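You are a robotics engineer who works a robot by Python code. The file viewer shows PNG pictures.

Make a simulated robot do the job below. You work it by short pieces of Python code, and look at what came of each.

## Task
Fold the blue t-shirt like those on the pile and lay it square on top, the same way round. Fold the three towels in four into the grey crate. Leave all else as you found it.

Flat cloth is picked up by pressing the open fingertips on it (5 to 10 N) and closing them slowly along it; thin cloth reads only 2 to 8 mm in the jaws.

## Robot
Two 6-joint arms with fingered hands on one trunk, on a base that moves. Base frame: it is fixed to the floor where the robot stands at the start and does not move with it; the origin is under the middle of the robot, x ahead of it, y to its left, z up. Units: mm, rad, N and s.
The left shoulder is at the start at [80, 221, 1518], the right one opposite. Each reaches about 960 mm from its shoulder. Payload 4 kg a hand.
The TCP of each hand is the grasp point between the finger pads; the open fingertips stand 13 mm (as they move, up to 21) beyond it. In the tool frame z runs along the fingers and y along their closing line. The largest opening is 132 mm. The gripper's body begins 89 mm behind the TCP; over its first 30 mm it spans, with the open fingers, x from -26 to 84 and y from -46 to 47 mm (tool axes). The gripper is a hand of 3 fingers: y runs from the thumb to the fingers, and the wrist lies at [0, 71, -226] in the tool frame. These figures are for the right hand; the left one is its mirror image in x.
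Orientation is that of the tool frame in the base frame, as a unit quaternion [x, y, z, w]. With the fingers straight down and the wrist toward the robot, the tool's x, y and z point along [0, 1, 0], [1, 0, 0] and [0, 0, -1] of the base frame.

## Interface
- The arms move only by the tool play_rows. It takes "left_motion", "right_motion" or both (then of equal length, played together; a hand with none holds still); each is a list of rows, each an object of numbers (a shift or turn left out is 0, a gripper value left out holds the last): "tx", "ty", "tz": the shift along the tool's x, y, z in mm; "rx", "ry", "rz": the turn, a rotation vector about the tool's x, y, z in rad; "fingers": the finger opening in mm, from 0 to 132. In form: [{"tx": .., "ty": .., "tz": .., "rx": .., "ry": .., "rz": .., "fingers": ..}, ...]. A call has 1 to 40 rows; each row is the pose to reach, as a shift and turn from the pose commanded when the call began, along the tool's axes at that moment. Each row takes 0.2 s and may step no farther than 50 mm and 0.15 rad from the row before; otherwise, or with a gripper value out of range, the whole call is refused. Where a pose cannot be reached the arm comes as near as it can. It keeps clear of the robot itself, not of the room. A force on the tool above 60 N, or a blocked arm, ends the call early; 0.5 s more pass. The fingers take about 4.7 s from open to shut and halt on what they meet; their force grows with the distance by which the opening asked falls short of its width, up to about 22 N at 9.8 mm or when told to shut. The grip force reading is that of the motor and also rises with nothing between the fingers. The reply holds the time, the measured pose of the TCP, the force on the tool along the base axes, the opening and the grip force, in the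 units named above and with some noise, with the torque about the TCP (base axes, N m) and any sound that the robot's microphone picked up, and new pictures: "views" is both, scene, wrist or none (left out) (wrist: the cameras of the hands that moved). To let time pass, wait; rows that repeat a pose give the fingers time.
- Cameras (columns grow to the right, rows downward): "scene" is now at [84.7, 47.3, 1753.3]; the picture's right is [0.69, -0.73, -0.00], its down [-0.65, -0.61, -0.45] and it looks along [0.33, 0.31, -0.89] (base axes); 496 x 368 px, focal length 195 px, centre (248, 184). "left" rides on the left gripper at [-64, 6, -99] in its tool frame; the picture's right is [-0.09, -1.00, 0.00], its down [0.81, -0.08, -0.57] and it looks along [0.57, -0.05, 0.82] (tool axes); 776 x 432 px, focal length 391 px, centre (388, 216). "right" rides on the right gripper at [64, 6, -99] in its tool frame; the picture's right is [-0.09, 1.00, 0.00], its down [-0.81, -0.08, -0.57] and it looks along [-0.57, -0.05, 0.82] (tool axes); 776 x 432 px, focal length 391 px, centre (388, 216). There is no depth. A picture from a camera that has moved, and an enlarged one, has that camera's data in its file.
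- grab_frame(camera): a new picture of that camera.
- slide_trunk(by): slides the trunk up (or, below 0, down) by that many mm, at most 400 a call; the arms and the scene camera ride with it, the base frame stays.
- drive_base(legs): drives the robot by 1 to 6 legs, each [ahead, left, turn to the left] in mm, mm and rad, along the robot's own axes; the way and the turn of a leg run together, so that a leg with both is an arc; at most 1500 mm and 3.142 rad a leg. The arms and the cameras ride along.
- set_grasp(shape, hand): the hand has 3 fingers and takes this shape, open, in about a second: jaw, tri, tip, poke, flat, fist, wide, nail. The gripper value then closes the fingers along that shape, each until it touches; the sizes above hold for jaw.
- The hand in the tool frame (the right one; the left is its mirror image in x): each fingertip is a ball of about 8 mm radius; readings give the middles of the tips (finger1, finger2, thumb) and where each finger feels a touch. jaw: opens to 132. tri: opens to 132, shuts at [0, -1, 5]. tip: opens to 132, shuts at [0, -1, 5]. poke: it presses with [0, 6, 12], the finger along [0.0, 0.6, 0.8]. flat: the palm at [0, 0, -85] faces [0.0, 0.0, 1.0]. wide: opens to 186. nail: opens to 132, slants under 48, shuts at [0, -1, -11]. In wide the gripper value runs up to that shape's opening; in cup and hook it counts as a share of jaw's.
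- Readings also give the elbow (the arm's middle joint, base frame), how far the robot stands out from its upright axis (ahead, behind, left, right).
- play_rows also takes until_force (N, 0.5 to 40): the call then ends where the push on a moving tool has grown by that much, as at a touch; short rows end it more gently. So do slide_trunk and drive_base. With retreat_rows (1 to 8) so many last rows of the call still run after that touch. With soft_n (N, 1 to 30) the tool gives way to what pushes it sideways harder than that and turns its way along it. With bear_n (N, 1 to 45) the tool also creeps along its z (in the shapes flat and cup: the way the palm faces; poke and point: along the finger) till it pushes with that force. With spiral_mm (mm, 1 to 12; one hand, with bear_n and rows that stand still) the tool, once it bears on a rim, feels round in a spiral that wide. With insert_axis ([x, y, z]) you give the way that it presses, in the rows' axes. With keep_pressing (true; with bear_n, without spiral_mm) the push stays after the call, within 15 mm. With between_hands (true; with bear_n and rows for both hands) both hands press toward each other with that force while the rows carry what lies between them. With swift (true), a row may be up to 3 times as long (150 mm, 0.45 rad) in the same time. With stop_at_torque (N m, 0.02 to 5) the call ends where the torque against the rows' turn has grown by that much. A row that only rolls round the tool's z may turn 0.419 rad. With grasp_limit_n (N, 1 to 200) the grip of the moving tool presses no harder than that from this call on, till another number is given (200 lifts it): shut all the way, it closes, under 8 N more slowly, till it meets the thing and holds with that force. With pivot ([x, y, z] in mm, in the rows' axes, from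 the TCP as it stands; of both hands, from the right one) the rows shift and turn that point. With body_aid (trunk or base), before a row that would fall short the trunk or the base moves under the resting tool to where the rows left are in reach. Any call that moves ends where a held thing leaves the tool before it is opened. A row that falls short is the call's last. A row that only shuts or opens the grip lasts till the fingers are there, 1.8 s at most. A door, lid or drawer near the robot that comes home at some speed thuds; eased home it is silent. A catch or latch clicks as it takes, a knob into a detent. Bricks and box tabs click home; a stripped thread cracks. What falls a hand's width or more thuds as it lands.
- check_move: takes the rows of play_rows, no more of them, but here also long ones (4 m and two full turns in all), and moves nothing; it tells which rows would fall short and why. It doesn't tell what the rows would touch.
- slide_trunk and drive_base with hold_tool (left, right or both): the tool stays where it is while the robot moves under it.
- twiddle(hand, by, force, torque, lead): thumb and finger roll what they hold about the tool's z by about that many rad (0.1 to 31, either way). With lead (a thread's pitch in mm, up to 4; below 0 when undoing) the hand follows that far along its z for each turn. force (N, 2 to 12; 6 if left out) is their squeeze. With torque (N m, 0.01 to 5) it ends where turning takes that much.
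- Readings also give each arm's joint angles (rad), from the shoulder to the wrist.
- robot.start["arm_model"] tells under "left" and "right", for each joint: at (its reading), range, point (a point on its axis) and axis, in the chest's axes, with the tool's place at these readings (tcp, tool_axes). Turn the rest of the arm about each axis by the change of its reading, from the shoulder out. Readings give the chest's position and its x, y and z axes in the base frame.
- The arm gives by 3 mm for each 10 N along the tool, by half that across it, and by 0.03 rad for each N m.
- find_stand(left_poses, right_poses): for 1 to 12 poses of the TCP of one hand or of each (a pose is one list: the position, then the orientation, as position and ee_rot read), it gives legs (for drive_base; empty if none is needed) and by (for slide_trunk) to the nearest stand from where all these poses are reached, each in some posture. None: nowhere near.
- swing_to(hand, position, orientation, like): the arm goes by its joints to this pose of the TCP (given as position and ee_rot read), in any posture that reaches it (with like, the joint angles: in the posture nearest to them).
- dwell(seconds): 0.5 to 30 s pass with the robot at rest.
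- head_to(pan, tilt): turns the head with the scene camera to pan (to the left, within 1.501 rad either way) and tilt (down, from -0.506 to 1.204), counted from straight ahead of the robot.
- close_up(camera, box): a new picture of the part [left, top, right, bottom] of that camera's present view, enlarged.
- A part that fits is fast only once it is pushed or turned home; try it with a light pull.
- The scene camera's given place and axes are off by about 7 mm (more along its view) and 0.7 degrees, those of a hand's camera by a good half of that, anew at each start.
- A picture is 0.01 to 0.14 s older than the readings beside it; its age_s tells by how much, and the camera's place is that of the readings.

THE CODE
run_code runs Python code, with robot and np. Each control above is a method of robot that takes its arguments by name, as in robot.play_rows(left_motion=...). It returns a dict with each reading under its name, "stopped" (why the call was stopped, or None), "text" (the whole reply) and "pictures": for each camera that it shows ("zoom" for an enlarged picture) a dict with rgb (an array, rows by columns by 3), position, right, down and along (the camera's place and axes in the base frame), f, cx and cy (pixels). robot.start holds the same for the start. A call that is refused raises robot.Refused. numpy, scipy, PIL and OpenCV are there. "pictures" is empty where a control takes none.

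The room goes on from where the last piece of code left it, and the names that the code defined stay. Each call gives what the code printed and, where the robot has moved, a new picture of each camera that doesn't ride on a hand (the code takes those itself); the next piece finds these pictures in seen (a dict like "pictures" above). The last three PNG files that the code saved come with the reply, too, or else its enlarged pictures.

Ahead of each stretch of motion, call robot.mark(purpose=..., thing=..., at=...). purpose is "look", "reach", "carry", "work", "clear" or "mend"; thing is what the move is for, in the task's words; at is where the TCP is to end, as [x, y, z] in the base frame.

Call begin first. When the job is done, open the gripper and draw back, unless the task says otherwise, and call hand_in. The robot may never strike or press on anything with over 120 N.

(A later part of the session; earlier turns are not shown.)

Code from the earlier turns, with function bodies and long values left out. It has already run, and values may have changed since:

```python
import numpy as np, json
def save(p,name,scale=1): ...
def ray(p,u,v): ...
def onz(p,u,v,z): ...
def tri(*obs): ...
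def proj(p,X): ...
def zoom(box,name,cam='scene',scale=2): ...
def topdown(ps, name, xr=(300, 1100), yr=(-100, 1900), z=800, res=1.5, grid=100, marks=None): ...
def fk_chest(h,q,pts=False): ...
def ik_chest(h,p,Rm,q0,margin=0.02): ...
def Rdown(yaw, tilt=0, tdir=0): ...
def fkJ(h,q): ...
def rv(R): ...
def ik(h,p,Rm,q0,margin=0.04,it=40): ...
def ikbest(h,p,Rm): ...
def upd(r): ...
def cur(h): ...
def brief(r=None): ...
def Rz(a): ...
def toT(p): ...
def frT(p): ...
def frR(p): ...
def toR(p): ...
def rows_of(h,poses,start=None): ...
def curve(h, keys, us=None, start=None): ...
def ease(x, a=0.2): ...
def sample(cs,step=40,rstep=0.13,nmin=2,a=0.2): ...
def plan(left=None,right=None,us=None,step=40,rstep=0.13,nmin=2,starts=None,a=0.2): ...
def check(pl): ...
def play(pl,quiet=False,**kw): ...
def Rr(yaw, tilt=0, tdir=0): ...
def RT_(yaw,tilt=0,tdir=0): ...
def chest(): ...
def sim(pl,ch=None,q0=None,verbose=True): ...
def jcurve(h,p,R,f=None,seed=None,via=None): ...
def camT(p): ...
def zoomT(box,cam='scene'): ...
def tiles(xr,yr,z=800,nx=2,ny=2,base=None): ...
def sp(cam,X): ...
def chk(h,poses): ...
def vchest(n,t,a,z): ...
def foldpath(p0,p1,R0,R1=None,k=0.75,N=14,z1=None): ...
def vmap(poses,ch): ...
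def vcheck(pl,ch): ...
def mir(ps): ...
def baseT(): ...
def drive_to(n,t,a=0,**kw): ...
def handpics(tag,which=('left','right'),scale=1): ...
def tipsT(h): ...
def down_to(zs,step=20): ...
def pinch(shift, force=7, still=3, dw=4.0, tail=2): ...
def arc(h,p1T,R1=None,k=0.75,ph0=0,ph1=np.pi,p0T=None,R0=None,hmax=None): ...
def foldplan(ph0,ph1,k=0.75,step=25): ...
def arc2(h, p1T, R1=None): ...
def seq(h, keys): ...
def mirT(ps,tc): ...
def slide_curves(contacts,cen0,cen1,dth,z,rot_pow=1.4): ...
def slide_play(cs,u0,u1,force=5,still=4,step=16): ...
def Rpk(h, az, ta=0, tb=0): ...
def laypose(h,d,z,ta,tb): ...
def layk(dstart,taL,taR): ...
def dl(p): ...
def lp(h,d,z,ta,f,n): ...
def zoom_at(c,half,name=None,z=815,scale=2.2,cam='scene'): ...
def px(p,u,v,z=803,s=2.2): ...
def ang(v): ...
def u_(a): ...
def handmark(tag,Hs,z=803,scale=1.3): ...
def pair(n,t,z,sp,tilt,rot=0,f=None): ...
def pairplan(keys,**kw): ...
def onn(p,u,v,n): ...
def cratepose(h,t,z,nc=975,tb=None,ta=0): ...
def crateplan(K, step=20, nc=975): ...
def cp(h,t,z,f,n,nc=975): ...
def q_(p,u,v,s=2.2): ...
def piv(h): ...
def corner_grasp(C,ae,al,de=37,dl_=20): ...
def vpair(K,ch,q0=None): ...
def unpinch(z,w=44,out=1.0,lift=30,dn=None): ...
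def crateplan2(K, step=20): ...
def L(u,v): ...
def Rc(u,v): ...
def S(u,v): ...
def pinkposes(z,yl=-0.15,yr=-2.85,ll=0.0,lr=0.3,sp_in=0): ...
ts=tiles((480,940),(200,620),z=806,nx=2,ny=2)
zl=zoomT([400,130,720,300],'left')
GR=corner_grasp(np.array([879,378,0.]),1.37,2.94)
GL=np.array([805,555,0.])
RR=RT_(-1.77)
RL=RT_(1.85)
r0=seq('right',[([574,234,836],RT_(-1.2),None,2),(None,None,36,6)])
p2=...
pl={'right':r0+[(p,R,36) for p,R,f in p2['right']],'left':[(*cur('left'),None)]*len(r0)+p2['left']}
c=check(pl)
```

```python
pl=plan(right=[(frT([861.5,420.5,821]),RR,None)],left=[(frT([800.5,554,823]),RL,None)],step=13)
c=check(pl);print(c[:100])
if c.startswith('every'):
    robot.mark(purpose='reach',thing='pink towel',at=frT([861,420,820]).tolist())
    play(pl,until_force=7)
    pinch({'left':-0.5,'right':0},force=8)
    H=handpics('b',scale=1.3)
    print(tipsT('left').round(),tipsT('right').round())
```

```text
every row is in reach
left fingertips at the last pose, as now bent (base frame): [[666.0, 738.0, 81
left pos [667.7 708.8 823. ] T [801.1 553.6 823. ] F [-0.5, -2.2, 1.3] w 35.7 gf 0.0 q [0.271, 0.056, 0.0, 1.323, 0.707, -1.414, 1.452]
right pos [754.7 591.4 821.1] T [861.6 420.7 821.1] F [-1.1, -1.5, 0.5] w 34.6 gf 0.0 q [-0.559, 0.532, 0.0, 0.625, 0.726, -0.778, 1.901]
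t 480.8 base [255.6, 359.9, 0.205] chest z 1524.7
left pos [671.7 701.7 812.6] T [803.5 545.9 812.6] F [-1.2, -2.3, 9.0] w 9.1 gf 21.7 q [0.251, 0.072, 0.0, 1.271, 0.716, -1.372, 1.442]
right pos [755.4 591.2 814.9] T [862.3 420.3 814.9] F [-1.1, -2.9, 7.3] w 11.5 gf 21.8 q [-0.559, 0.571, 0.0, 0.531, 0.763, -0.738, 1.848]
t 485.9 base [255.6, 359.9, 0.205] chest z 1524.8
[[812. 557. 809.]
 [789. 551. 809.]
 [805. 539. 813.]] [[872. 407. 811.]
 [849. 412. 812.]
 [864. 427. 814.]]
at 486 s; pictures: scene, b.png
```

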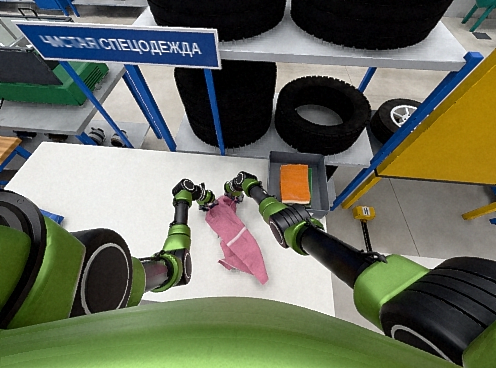

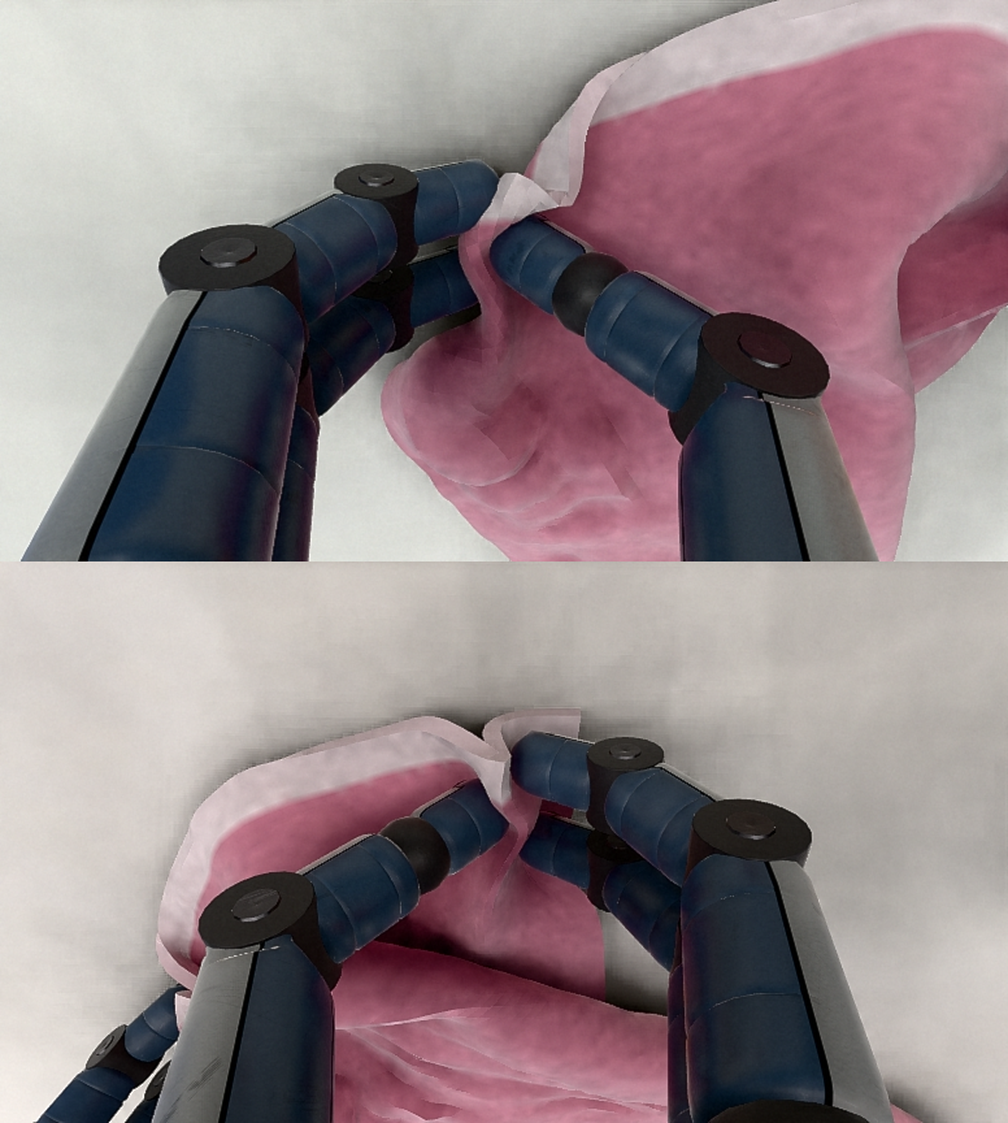

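```python
ch=chest()
vpair([(838,483,870,152,0.1,0.35),(860,475,1020,168,0.3,0.12),(890,460,1180,172,0.75,0.02),(930,452,1325,172,1.1,0)],ch)
vpair([(955,450,1325,176,1.12),(1005,450,1300,178,1.1),(915,450,1230,178,0.95),(795,450,1140,178,0.65),(680,450,1060,178,0.35)],ch)
vpair([(738,456,1045,192,0.38),(836,461,965,194,0.3),(905,462,880,195,0.15,0.01),(946,462,828,195,0,0.017)],ch)
```

```text
{'left': [0.0, 0.0, 0.0, 0.0], 'right': [0.0, 0.0, 0.0, 0.0]} ['every row is in reach']
{'left': [0.0, 0.0, 0.0, 0.0, 0.0], 'right': [0.0, 0.0, 0.0, 0.0, 0.0]} ['every row is in reach']
{'left': [0.0, 0.0, 0.0, 6.0], 'right': [0.0, 0.0, 0.0, 40.0]} ['left hand would fall short: row 4 (row 4: the arm is stretched; short by 4.0 mm and 0.017 rad; the last pose is in reach with the ', 'right hand would fall short: row 4 (row 4: the arm is stretched; short by 24.0 mm and 0.052 rad; the last pose is in reach with th']
at 486 s; pictures: scene
```

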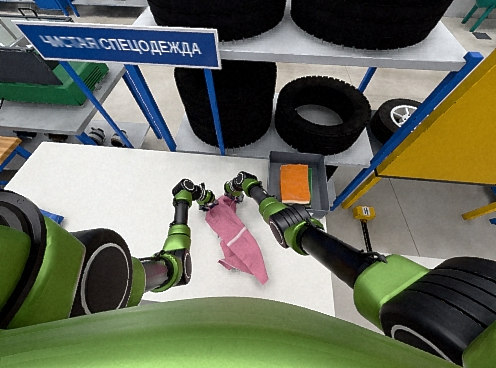

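```python
pl=pairplan([(836,483,860,148,0.06,0.38),(850,478,950,162,0.2,0.2),(870,470,1070,170,0.45,0.05)],step=26)
c=check(pl);print(c[:100],len(pl['left']))
if c.startswith('every'):
    robot.mark(purpose='work',thing='pink towel',at=frT([870,470,1070]).tolist())
    play(pl)
    H=handpics('b',scale=1.3)
    pk=zoom_at([780,450],230,'c.png',z=920,scale=2.2)
```

```text
every row is in reach
left fingertips at the last pose, as now bent (base frame): [[741.0, 736.0, 10 22
left pos [ 731.1  724.4 1067.1] T [ 866.3  555.6 1067.1] F [0.2, -5.0, -0.2] w 8.0 gf 22.2 q [0.284, 0.035, 0.0, 2.004, 0.794, -1.731, 1.429]
right pos [ 773.5  558.4 1067.5] T [ 873.1  384.5 1067.5] F [-2.9, 2.1, -0.7] w 10.5 gf 21.9 q [-0.555, 0.197, 0.0, 1.799, 0.442, -1.302, 1.939]
t 490.7 base [255.6, 359.9, 0.205] chest z 1524.7
at 491 s; pictures: scene, b.png, c.png
```

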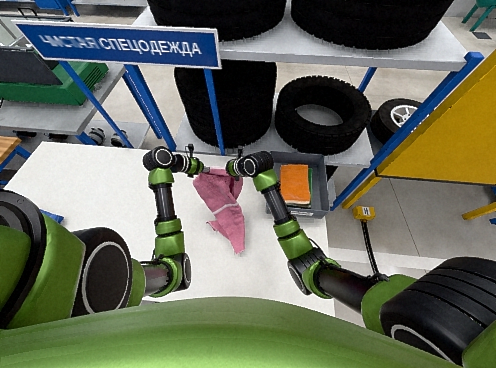

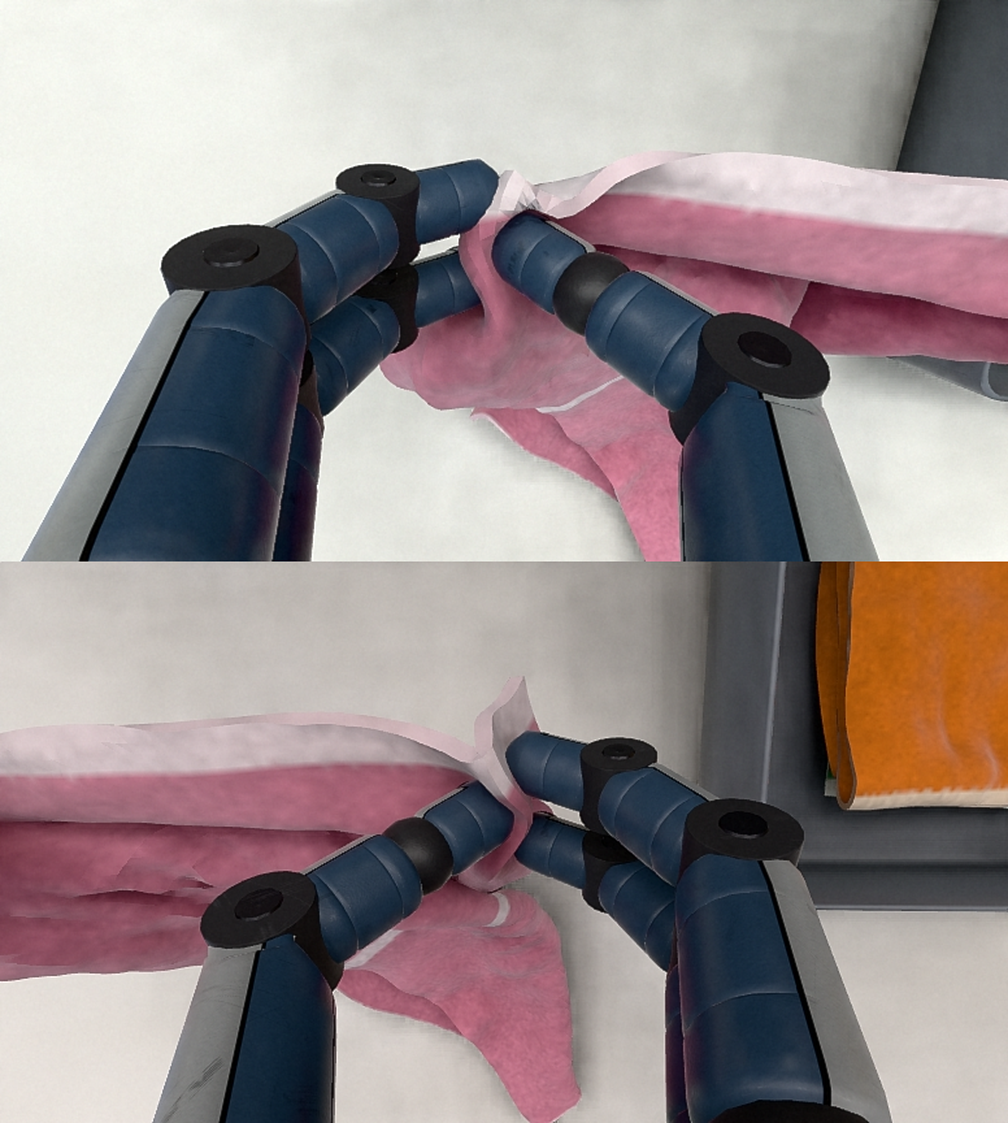

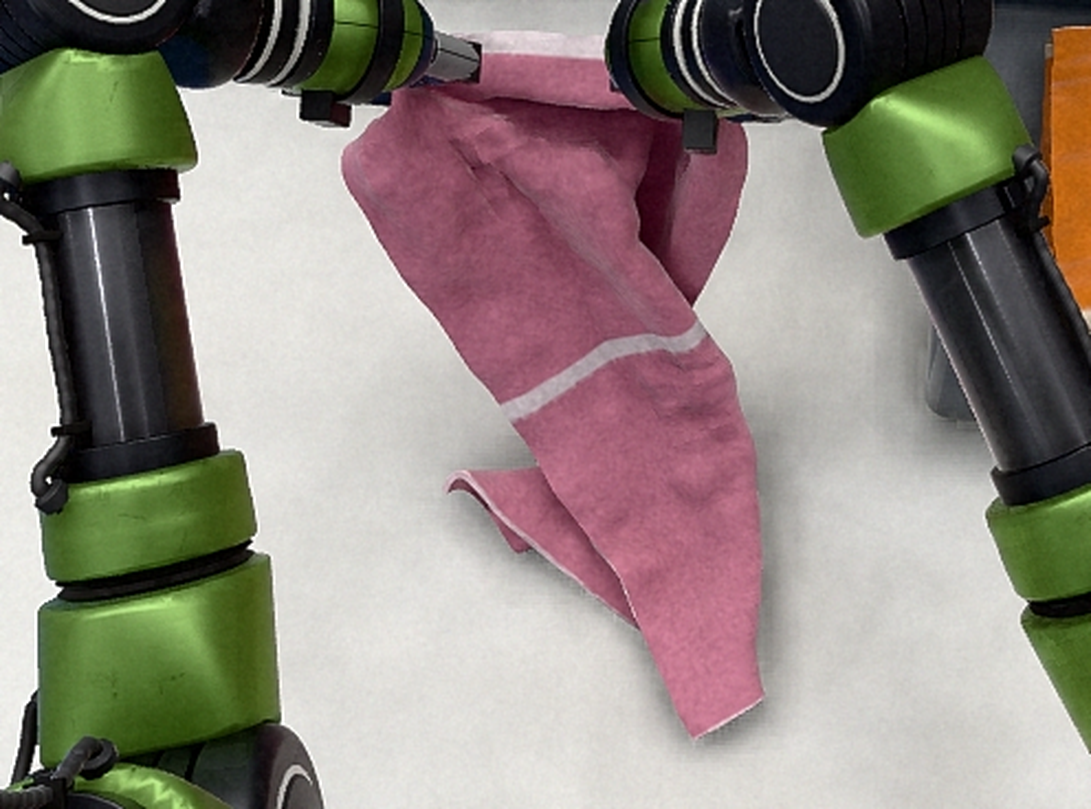

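```python
pl=pairplan([(895,460,1185,166,0.78,0.01),(940,452,1330,166,1.12,0)],step=28)
c=check(pl);print(c[:100],len(pl['left']))
if c.startswith('every'):
    robot.mark(purpose='work',thing='pink towel',at=frT([940,452,1330]).tolist())
    play(pl)
    H=handpics('b',scale=1.3)
    pk=zoom_at([900,450],230,'c.png',z=1050,scale=2.2)
```

```text
every row is in reach
left fingertips at the last pose, as now bent (base frame): [[814.0, 730.0, 13 13
left pos [ 807.7  720.  1329.5] T [ 940.3  535.3 1329.5] F [-0.9, -4.7, 2.8] w 8.0 gf 22.2 q [0.258, 0.213, 0.0, 2.335, 0.916, -1.557, 1.377]
right pos [ 841.4  557.6 1330.3] T [ 939.3  369.5 1330.3] F [-2.6, -1.1, -1.6] w 10.1 gf 22.0 q [-0.599, 0.33, 0.0, 2.152, 0.148, -1.255, 1.772]
t 494.0 base [255.6, 359.9, 0.205] chest z 1524.7
at 496 s; pictures: scene, b.png, c.png
```

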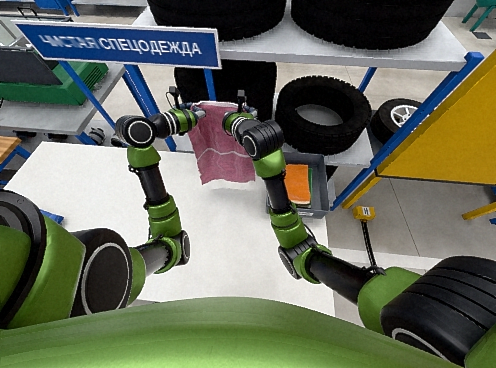

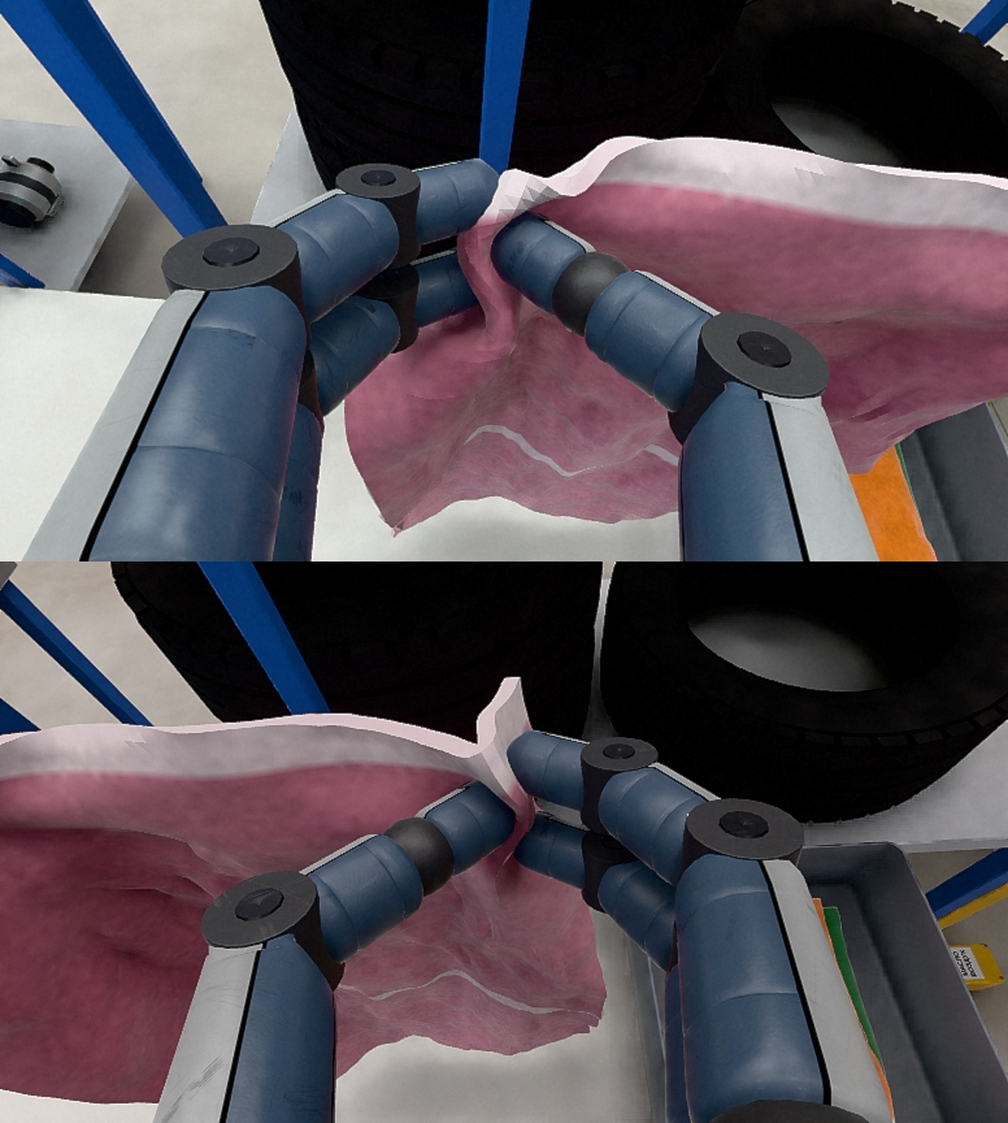

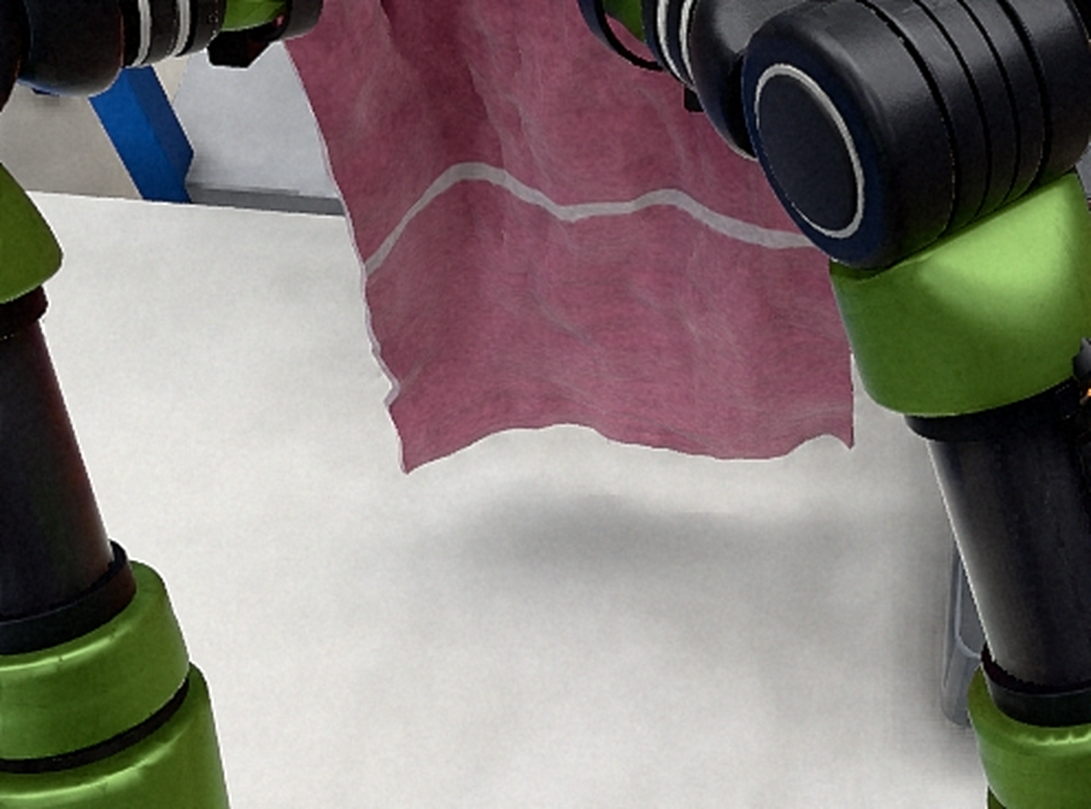

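```python
pl=pairplan([(1010,452,1305,167,1.1),(1015,452,1274,167,1.06),(935,452,1243,167,0.98),(835,452,1182,167,0.78)],step=24)
c=check(pl);print(c[:100],len(pl['left']))
if c.startswith('every'):
    robot.mark(purpose='work',thing='pink towel',at=frT([835,452,1182]).tolist())
    play(pl)
    H=handpics('b',scale=1.3)
    pk=zoom_at([900,450],230,'c.png',z=850,scale=2.2)
```

```text
every row is in reach
left fingertips at the last pose, as now bent (base frame): [[713.0, 709.0, 11 21
left pos [ 703.8  698.1 1182.7] T [ 834.1  535.6 1182.7] F [0.1, -4.5, 2.5] w 8.0 gf 22.4 q [0.321, -0.098, 0.0, 2.388, 0.906, -1.698, 1.367]
right pos [ 739.8  533.6 1182.2] T [ 835.   367.2 1182.2] F [-2.3, 0.4, -1.1] w 10.1 gf 21.5 q [-0.686, 0.066, 0.0, 2.203, 0.164, -1.29, 1.991]
t 503.2 base [255.6, 359.9, 0.205] chest z 1524.7
at 504 s; pictures: scene, b.png, c.png
```

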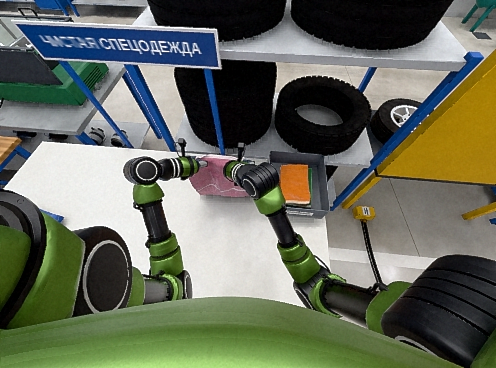

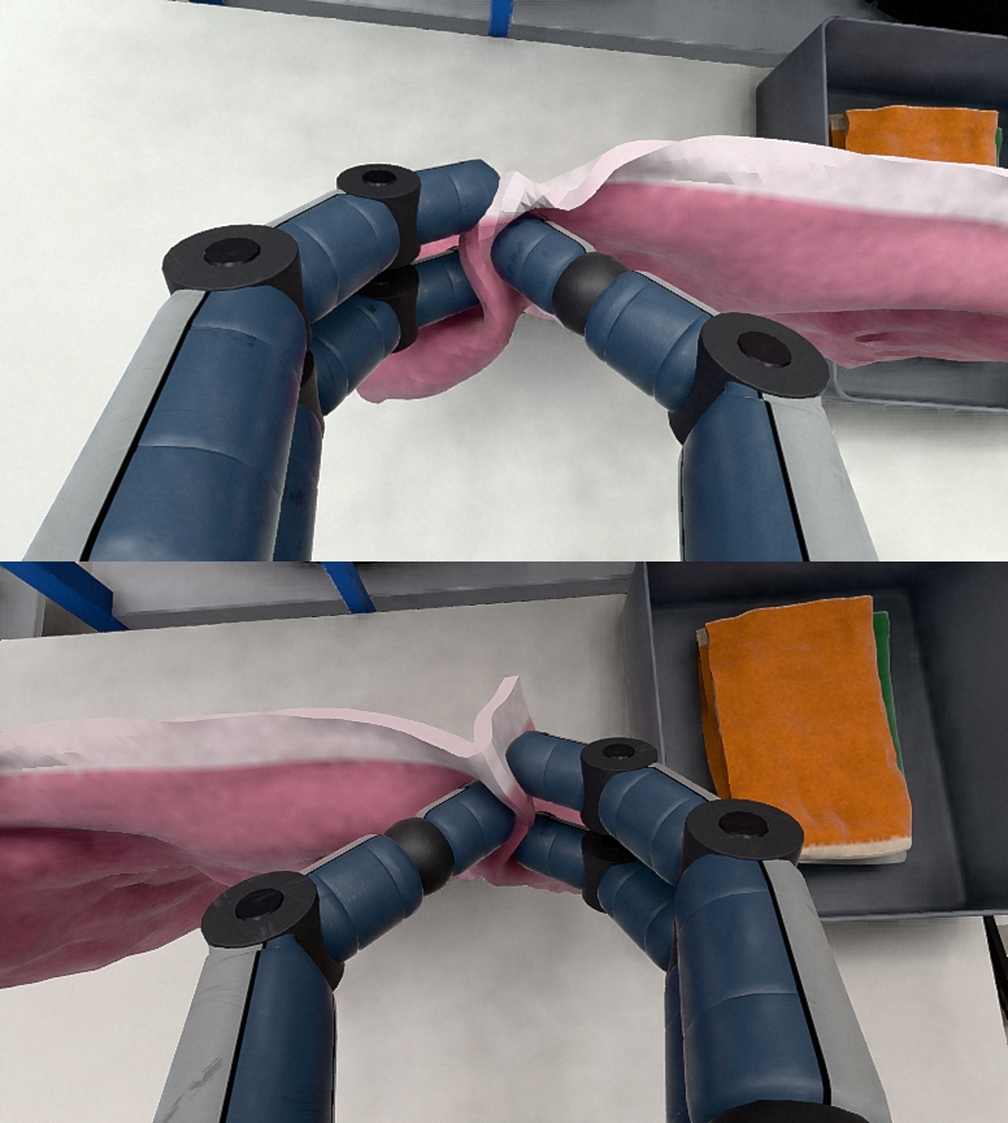

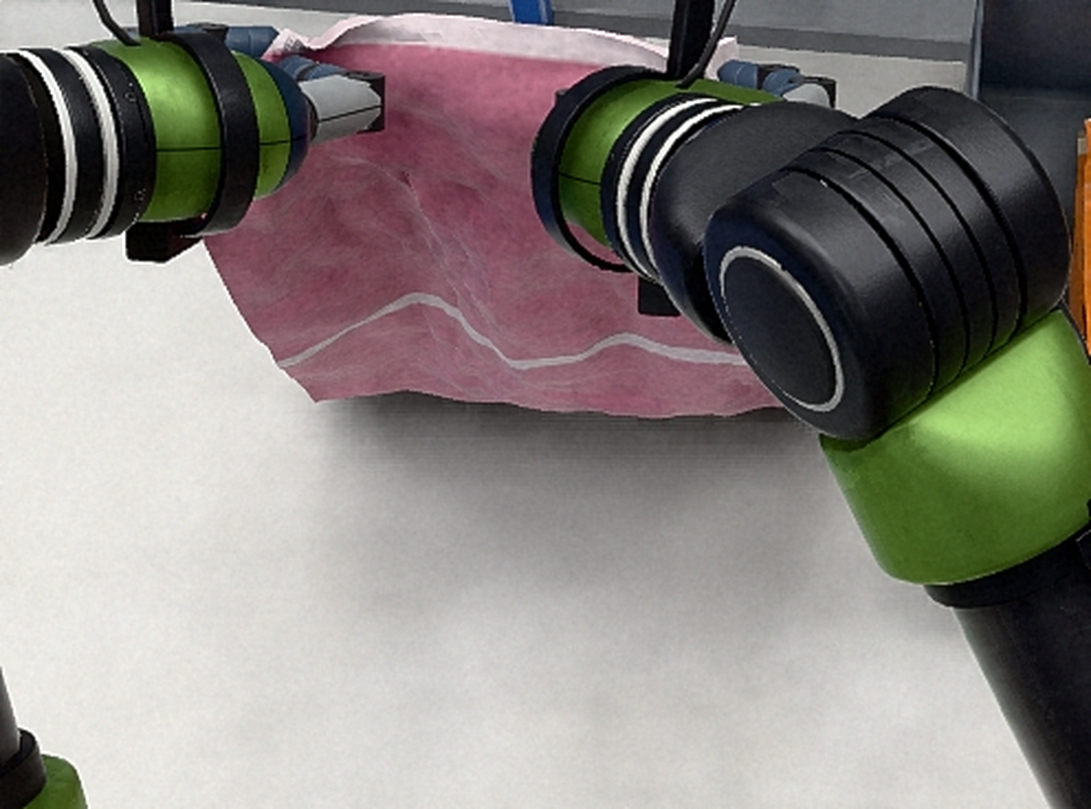

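```python
pl=pairplan([(755,452,1120,167,0.58),(675,452,1058,167,0.35)],step=24)
c=check(pl);print(c[:100],len(pl['left']))
if c.startswith('every'):
    robot.mark(purpose='work',thing='pink towel',at=frT([675,452,1058]).tolist())
    play(pl)
    H=handpics('b',scale=1.3)
    ts=tiles((700,1050),(280,640),z=803,nx=2,ny=2)
    topdown(ts,'a.png',(650,1050),(250,680),z=803,res=0.45,grid=50)
```

```text
left hand would fall short: row 11 (row 11: the arm would meet the robot's body; short by 6.0 mm and 11
at 504 s; pictures: scene
```

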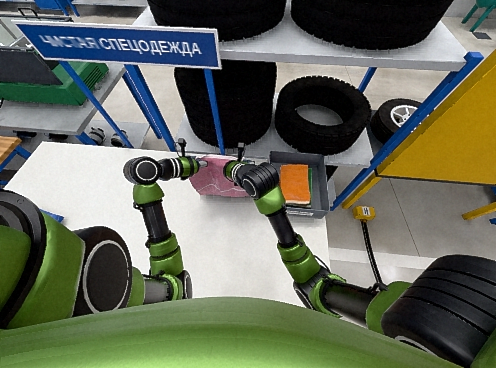

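```python
for e in[(678,454,1056,167,0.28),(684,454,1058,167,0.3),(690,454,1060,167,0.33)]:
    pl=pairplan([(757,452,1120,167,0.56),e],step=24)
    c=check(pl);print(c[:100],len(pl['left']))
    if c.startswith('every'):break
if c.startswith('every'):
    robot.mark(purpose='work',thing='pink towel',at=frT(e[:3]).tolist())
    play(pl)
    H=handpics('b',scale=1.3)
    ts=tiles((700,1050),(280,640),z=803,nx=2,ny=2)
    topdown(ts,'a.png',(650,1050),(250,680),z=803,res=0.45,grid=50)
```

```text
every row is in reach
left fingertips at the last pose, as now bent (base frame): [[561.0, 678.0, 10 11
left pos [ 550.3  667.8 1055.3] T [ 677.7  538.1 1055.3] F [-0.6, -3.4, 1.1] w 8.0 gf 22.4 q [0.41, -0.361, 0.0, 2.375, 0.81, -1.951, 1.396]
right pos [ 585.5  504.7 1055.7] T [ 678.   371.2 1055.7] F [-1.5, -1.3, -0.6] w 10.1 gf 22.0 q [-0.817, -0.138, 0.0, 2.189, 0.3, -1.363, 2.327]
t 507.1 base [255.6, 359.9, 0.205] chest z 1524.7
at 507 s; pictures: scene, b.png, a.png
```

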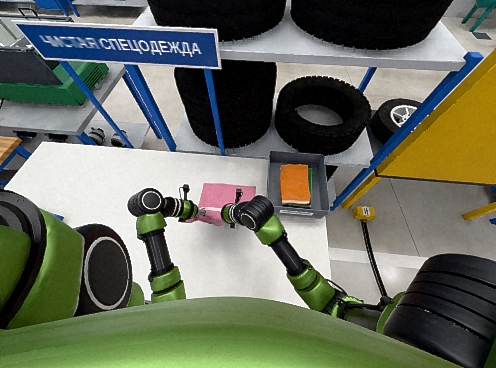

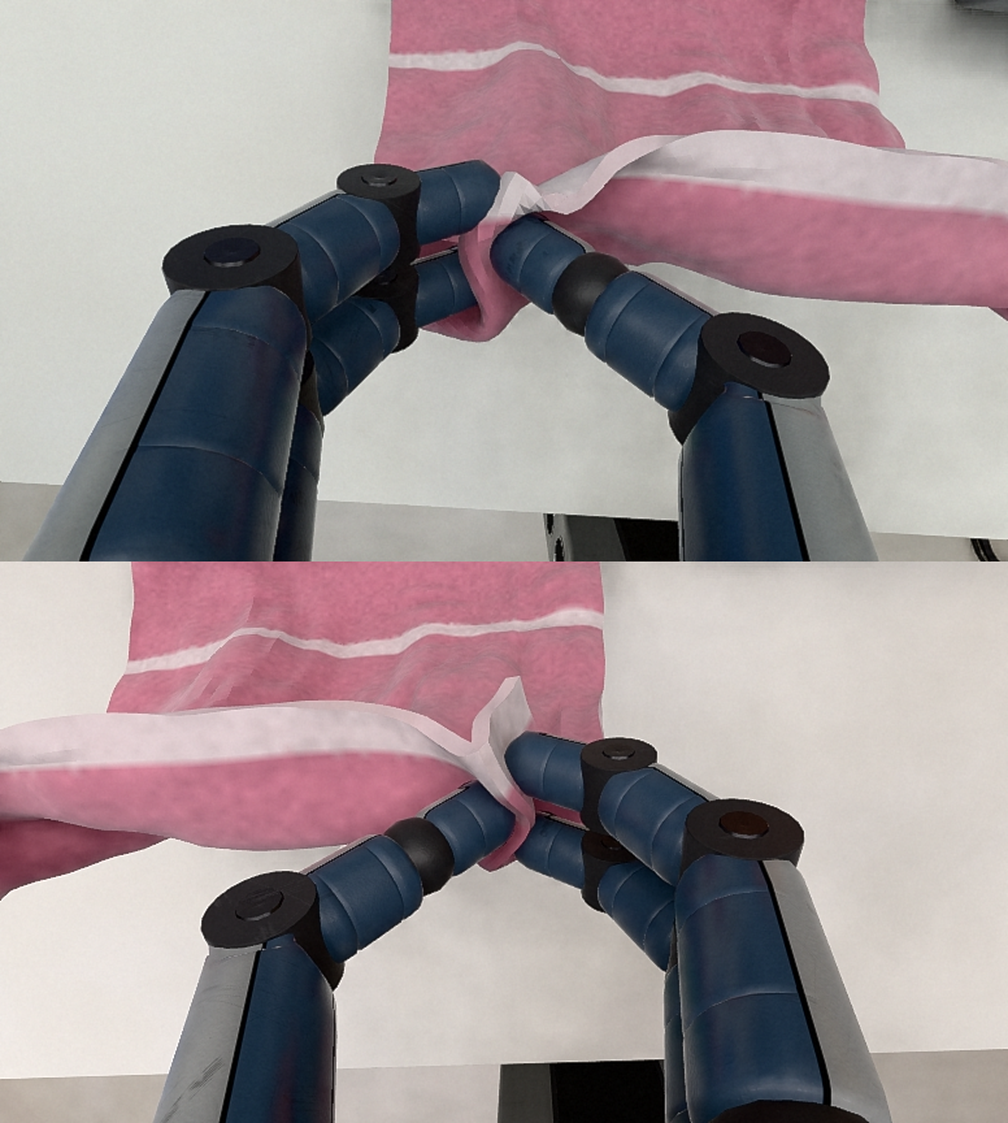

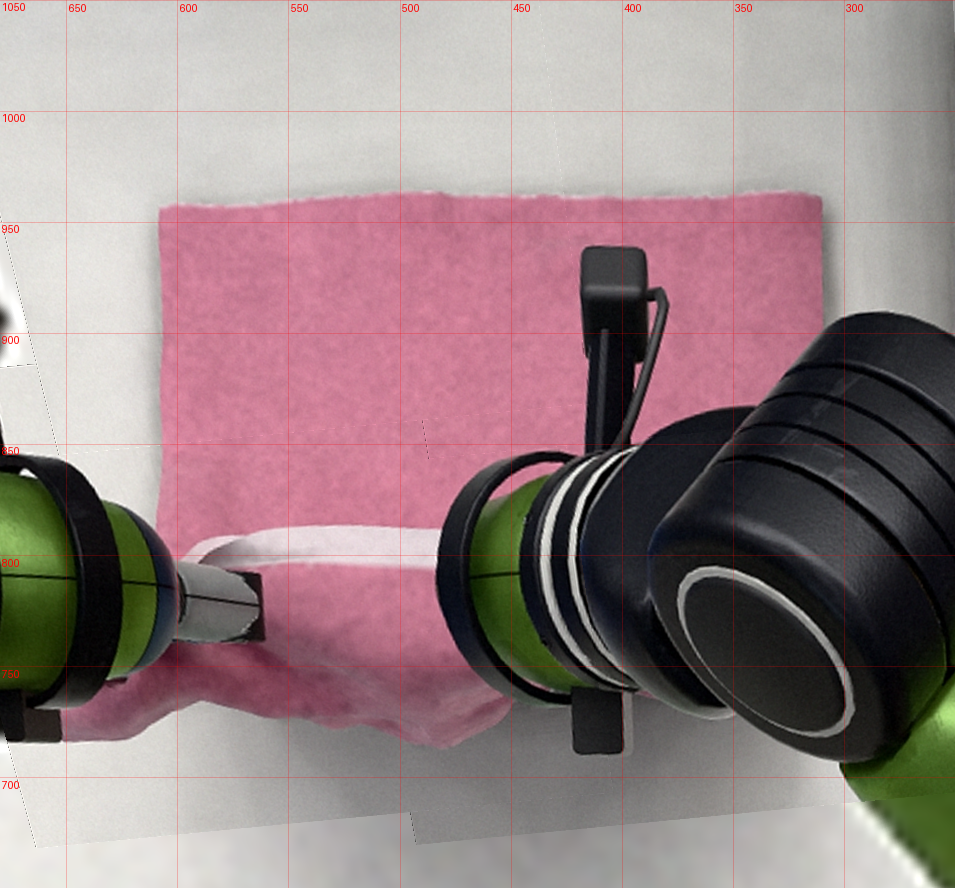

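```python
pl=pairplan([(732,453,1043,167,0.36),(827,453,965,167,0.3)],step=24)
c=check(pl);print(c[:100],len(pl['left']))
if c.startswith('every'):
    robot.mark(purpose='work',thing='pink towel',at=frT([935,450,828]).tolist())
    play(pl,quiet=True)
    r=upd(robot.slide_trunk(by=-130,hold_tool='both'));brief(r)
    pl=pairplan([(880,458,905,167,0.2,0.01),(915,464,872,167,0.1,0.015)],step=20)
    c=check(pl);print(c[:100],len(pl['left']))
    if c.startswith('every'):
        play(pl)
        H=handpics('b',scale=1.3)
        pk=zoom_at([860,500],170,'c.png',z=830,scale=2.2)
```

```text
every row is in reach
left fingertips at the last pose, as now bent (base frame): [[707.0, 708.0, 96 10
left pos [697.2 698.6 965.6] T [827.8 537.5 965.6] F [0.3, -3.2, 0.7] w 8.0 gf 21.9 q [0.255, 0.056, 0.0, 2.105, 0.817, -1.93, 1.606]
right pos [731.6 535.  965.6] T [827.2 370.3 965.6] F [-1.5, -0.5, 0.3] w 10.1 gf 21.5 q [-0.564, 0.188, 0.0, 1.939, 0.438, -1.499, 2.131]
t 512.3 base [255.6, 359.9, 0.205] chest z 1394.7
every row is in reach
left fingertips at the last pose, as now bent (base frame): [[789.0, 737.0, 86 9
left pos [778.3 726.2 870.9] T [912.9 547.5 870.9] F [-0.3, -2.7, 0.5] w 8.0 gf 21.9 q [0.206, 0.309, 0.0, 1.513, 0.724, -1.803, 1.527]
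right pos [816.3 562.9 871.5] T [915.9 379.9 871.5] F [-1.3, -0.3, 0.0] w 10.1 gf 22.3 q [-0.447, 0.449, 0.0, 1.306, 0.599, -1.372, 1.962]
t 514.6 base [255.6, 359.9, 0.205] chest z 1394.7
at 515 s; pictures: scene, b.png, c.png
```

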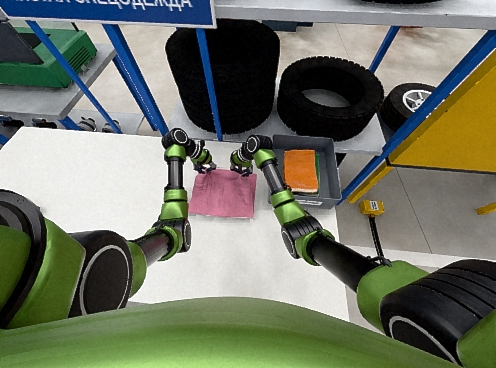

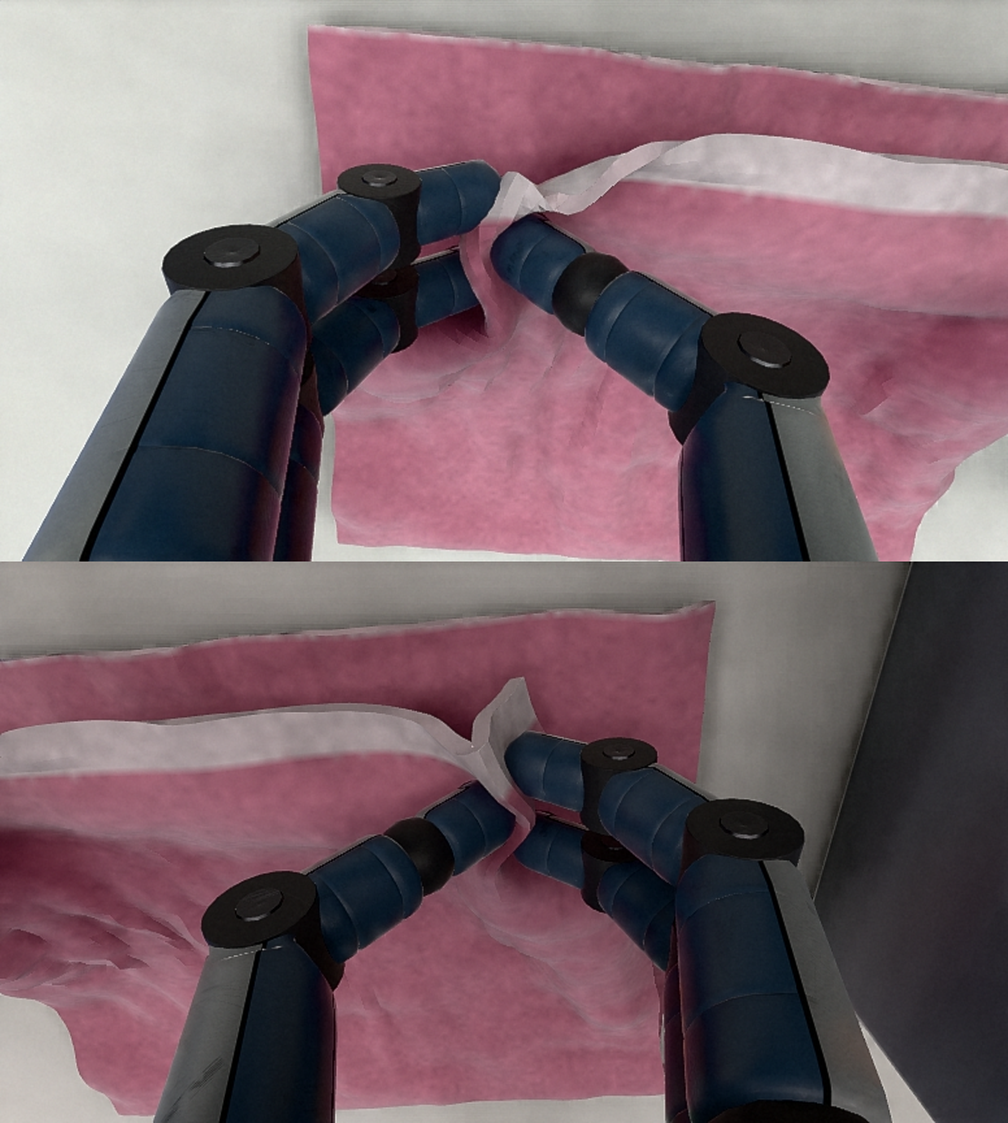

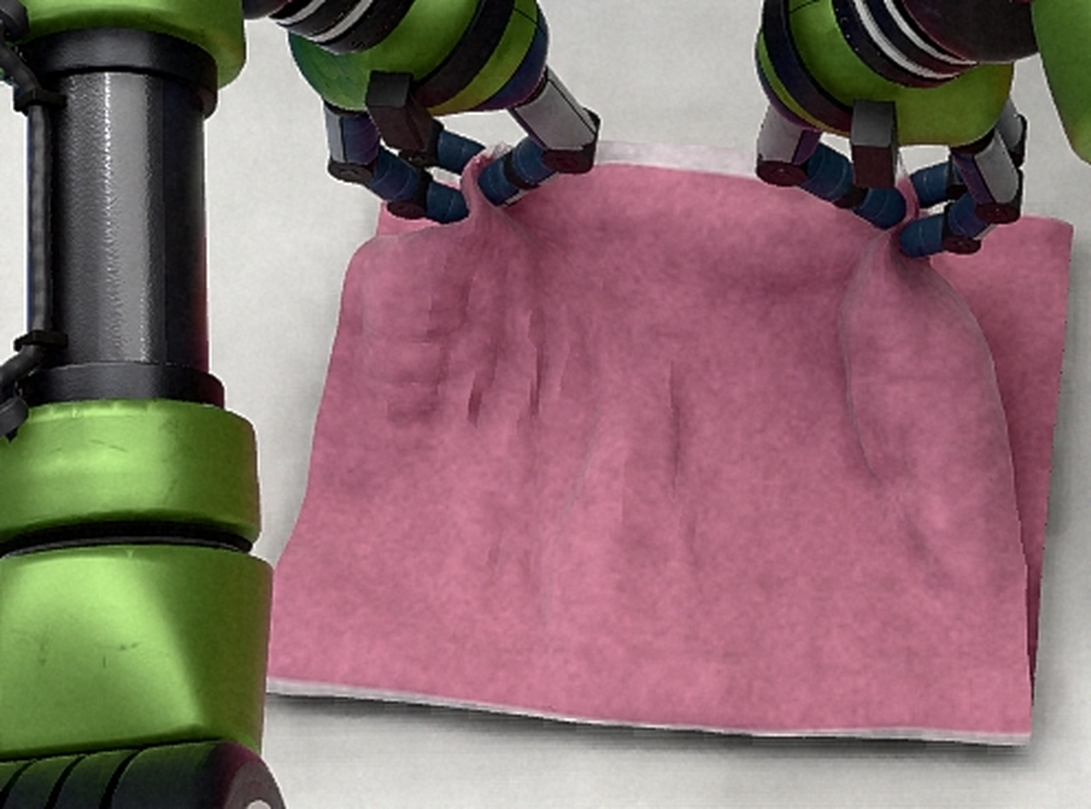

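```python
zl=zoomT([230,100,480,330],'left');save(zl,'a.png',1.5)
z2=zoom_at([905,565],55,'b.png',z=855,scale=2.2)
zr=zoomT([0,110,200,330],'right');save(zr,'c.png',1.3)
print([onz(H['left'],309/1.3,27/1.3,804).round(),onz(H['right'],716/1.3,(601-561)/1.3,804).round()],px(pk,1072,225,804).round(),px(pk,1030,740,808).round(),px(pk,350,260,850).round())
```

```text
[array([951., 610., 804.]), array([952., 314., 804.])] [961. 311. 804.] [727. 310. 808.] [887. 599. 850.]
at 515 s; pictures: a.png, b.png, c.png
```

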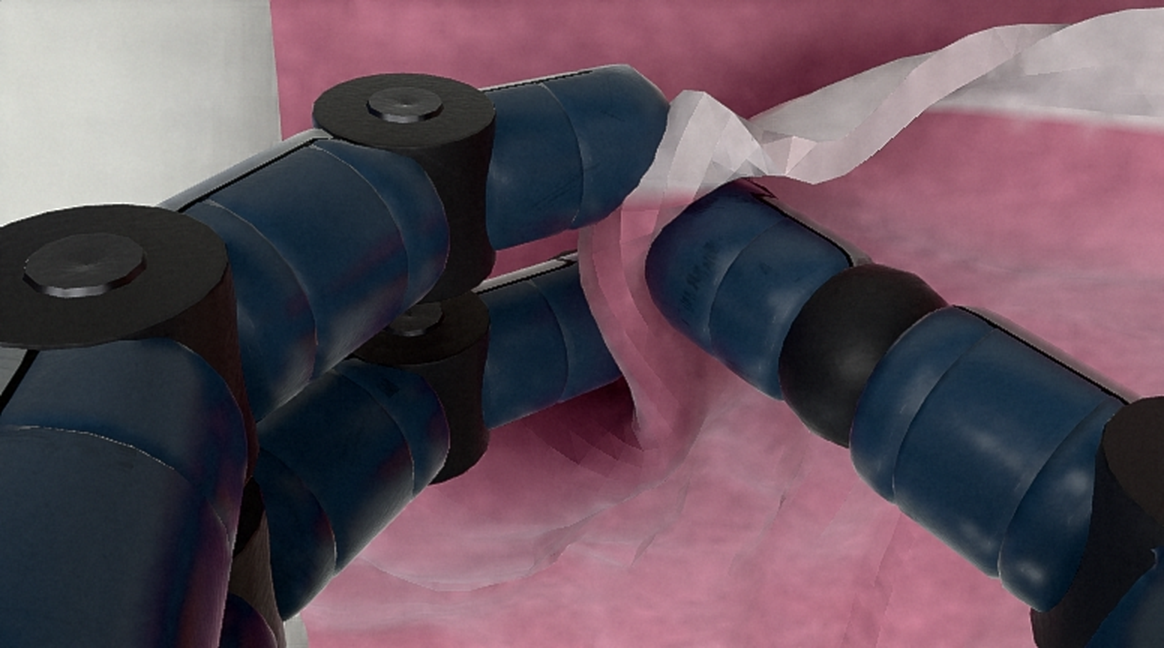

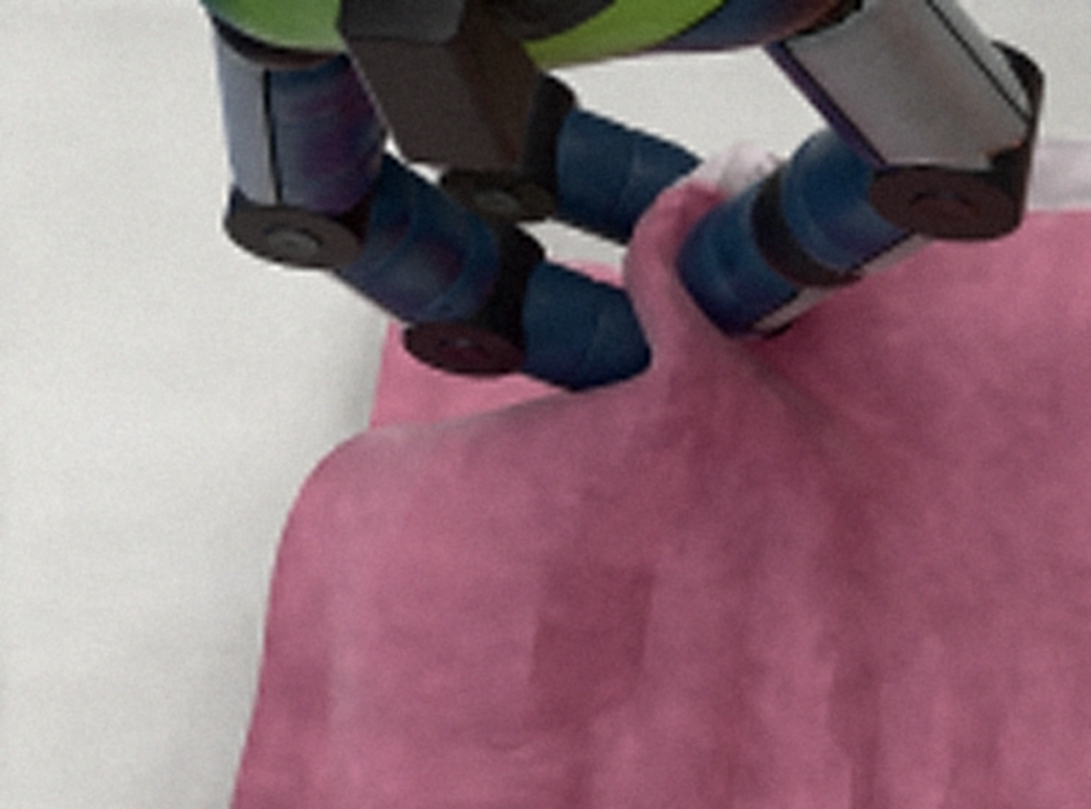

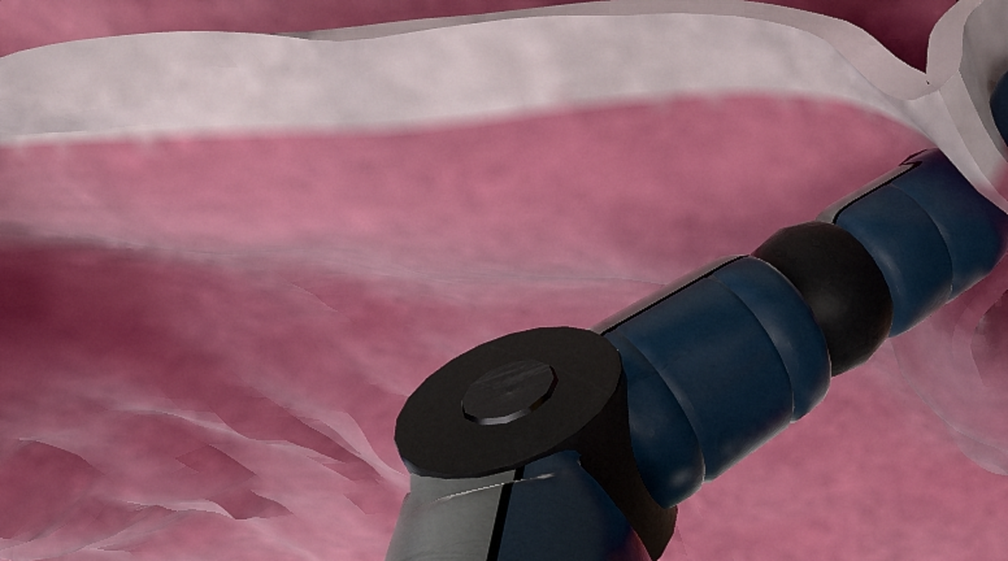

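```python
for tl,td in((0.75,0.85),(0.65,0.85),(0.6,0.7),(0.5,0.7)):
    pl=plan(left=[(frT([922,543,866]),RT_(1.585,tl,td),None)],right=[(frT([925,377,862]),RT_(-1.555,0.15,0.7),None)],step=10,rstep=0.09)
    c=check(pl);print(c[:150],len(pl['left']))
    if c.startswith('every'):break
if c.startswith('every'):
    play(pl)
    H=handpics('b',scale=1.3)
    pk=zoom_at([905,555],85,'c.png',z=845,scale=2.2)
```

```text
every row is in reach
left fingertips at the last pose, as now bent (base frame): [[798.0, 733.0, 873.0], [777.0, 731.0, 862.0], [790.0, 719.0, 863.0] 10
left pos [788.5 722.7 867. ] T [922.1 542.  867. ] F [0.1, -3.4, 1.7] w 8.4 gf 21.4 q [-0.075, 0.068, 0.0, 1.749, 0.124, -1.351, 1.485]
right pos [826.  561.7 862.1] T [925.1 376.7 862.1] F [-1.7, 1.3, -0.4] w 10.1 gf 21.5 q [-0.4, 0.436, 0.0, 1.272, 0.709, -1.325, 1.862]
t 517.3 base [255.6, 359.9, 0.205] chest z 1394.7
at 517 s; pictures: scene, b.png, c.png
```

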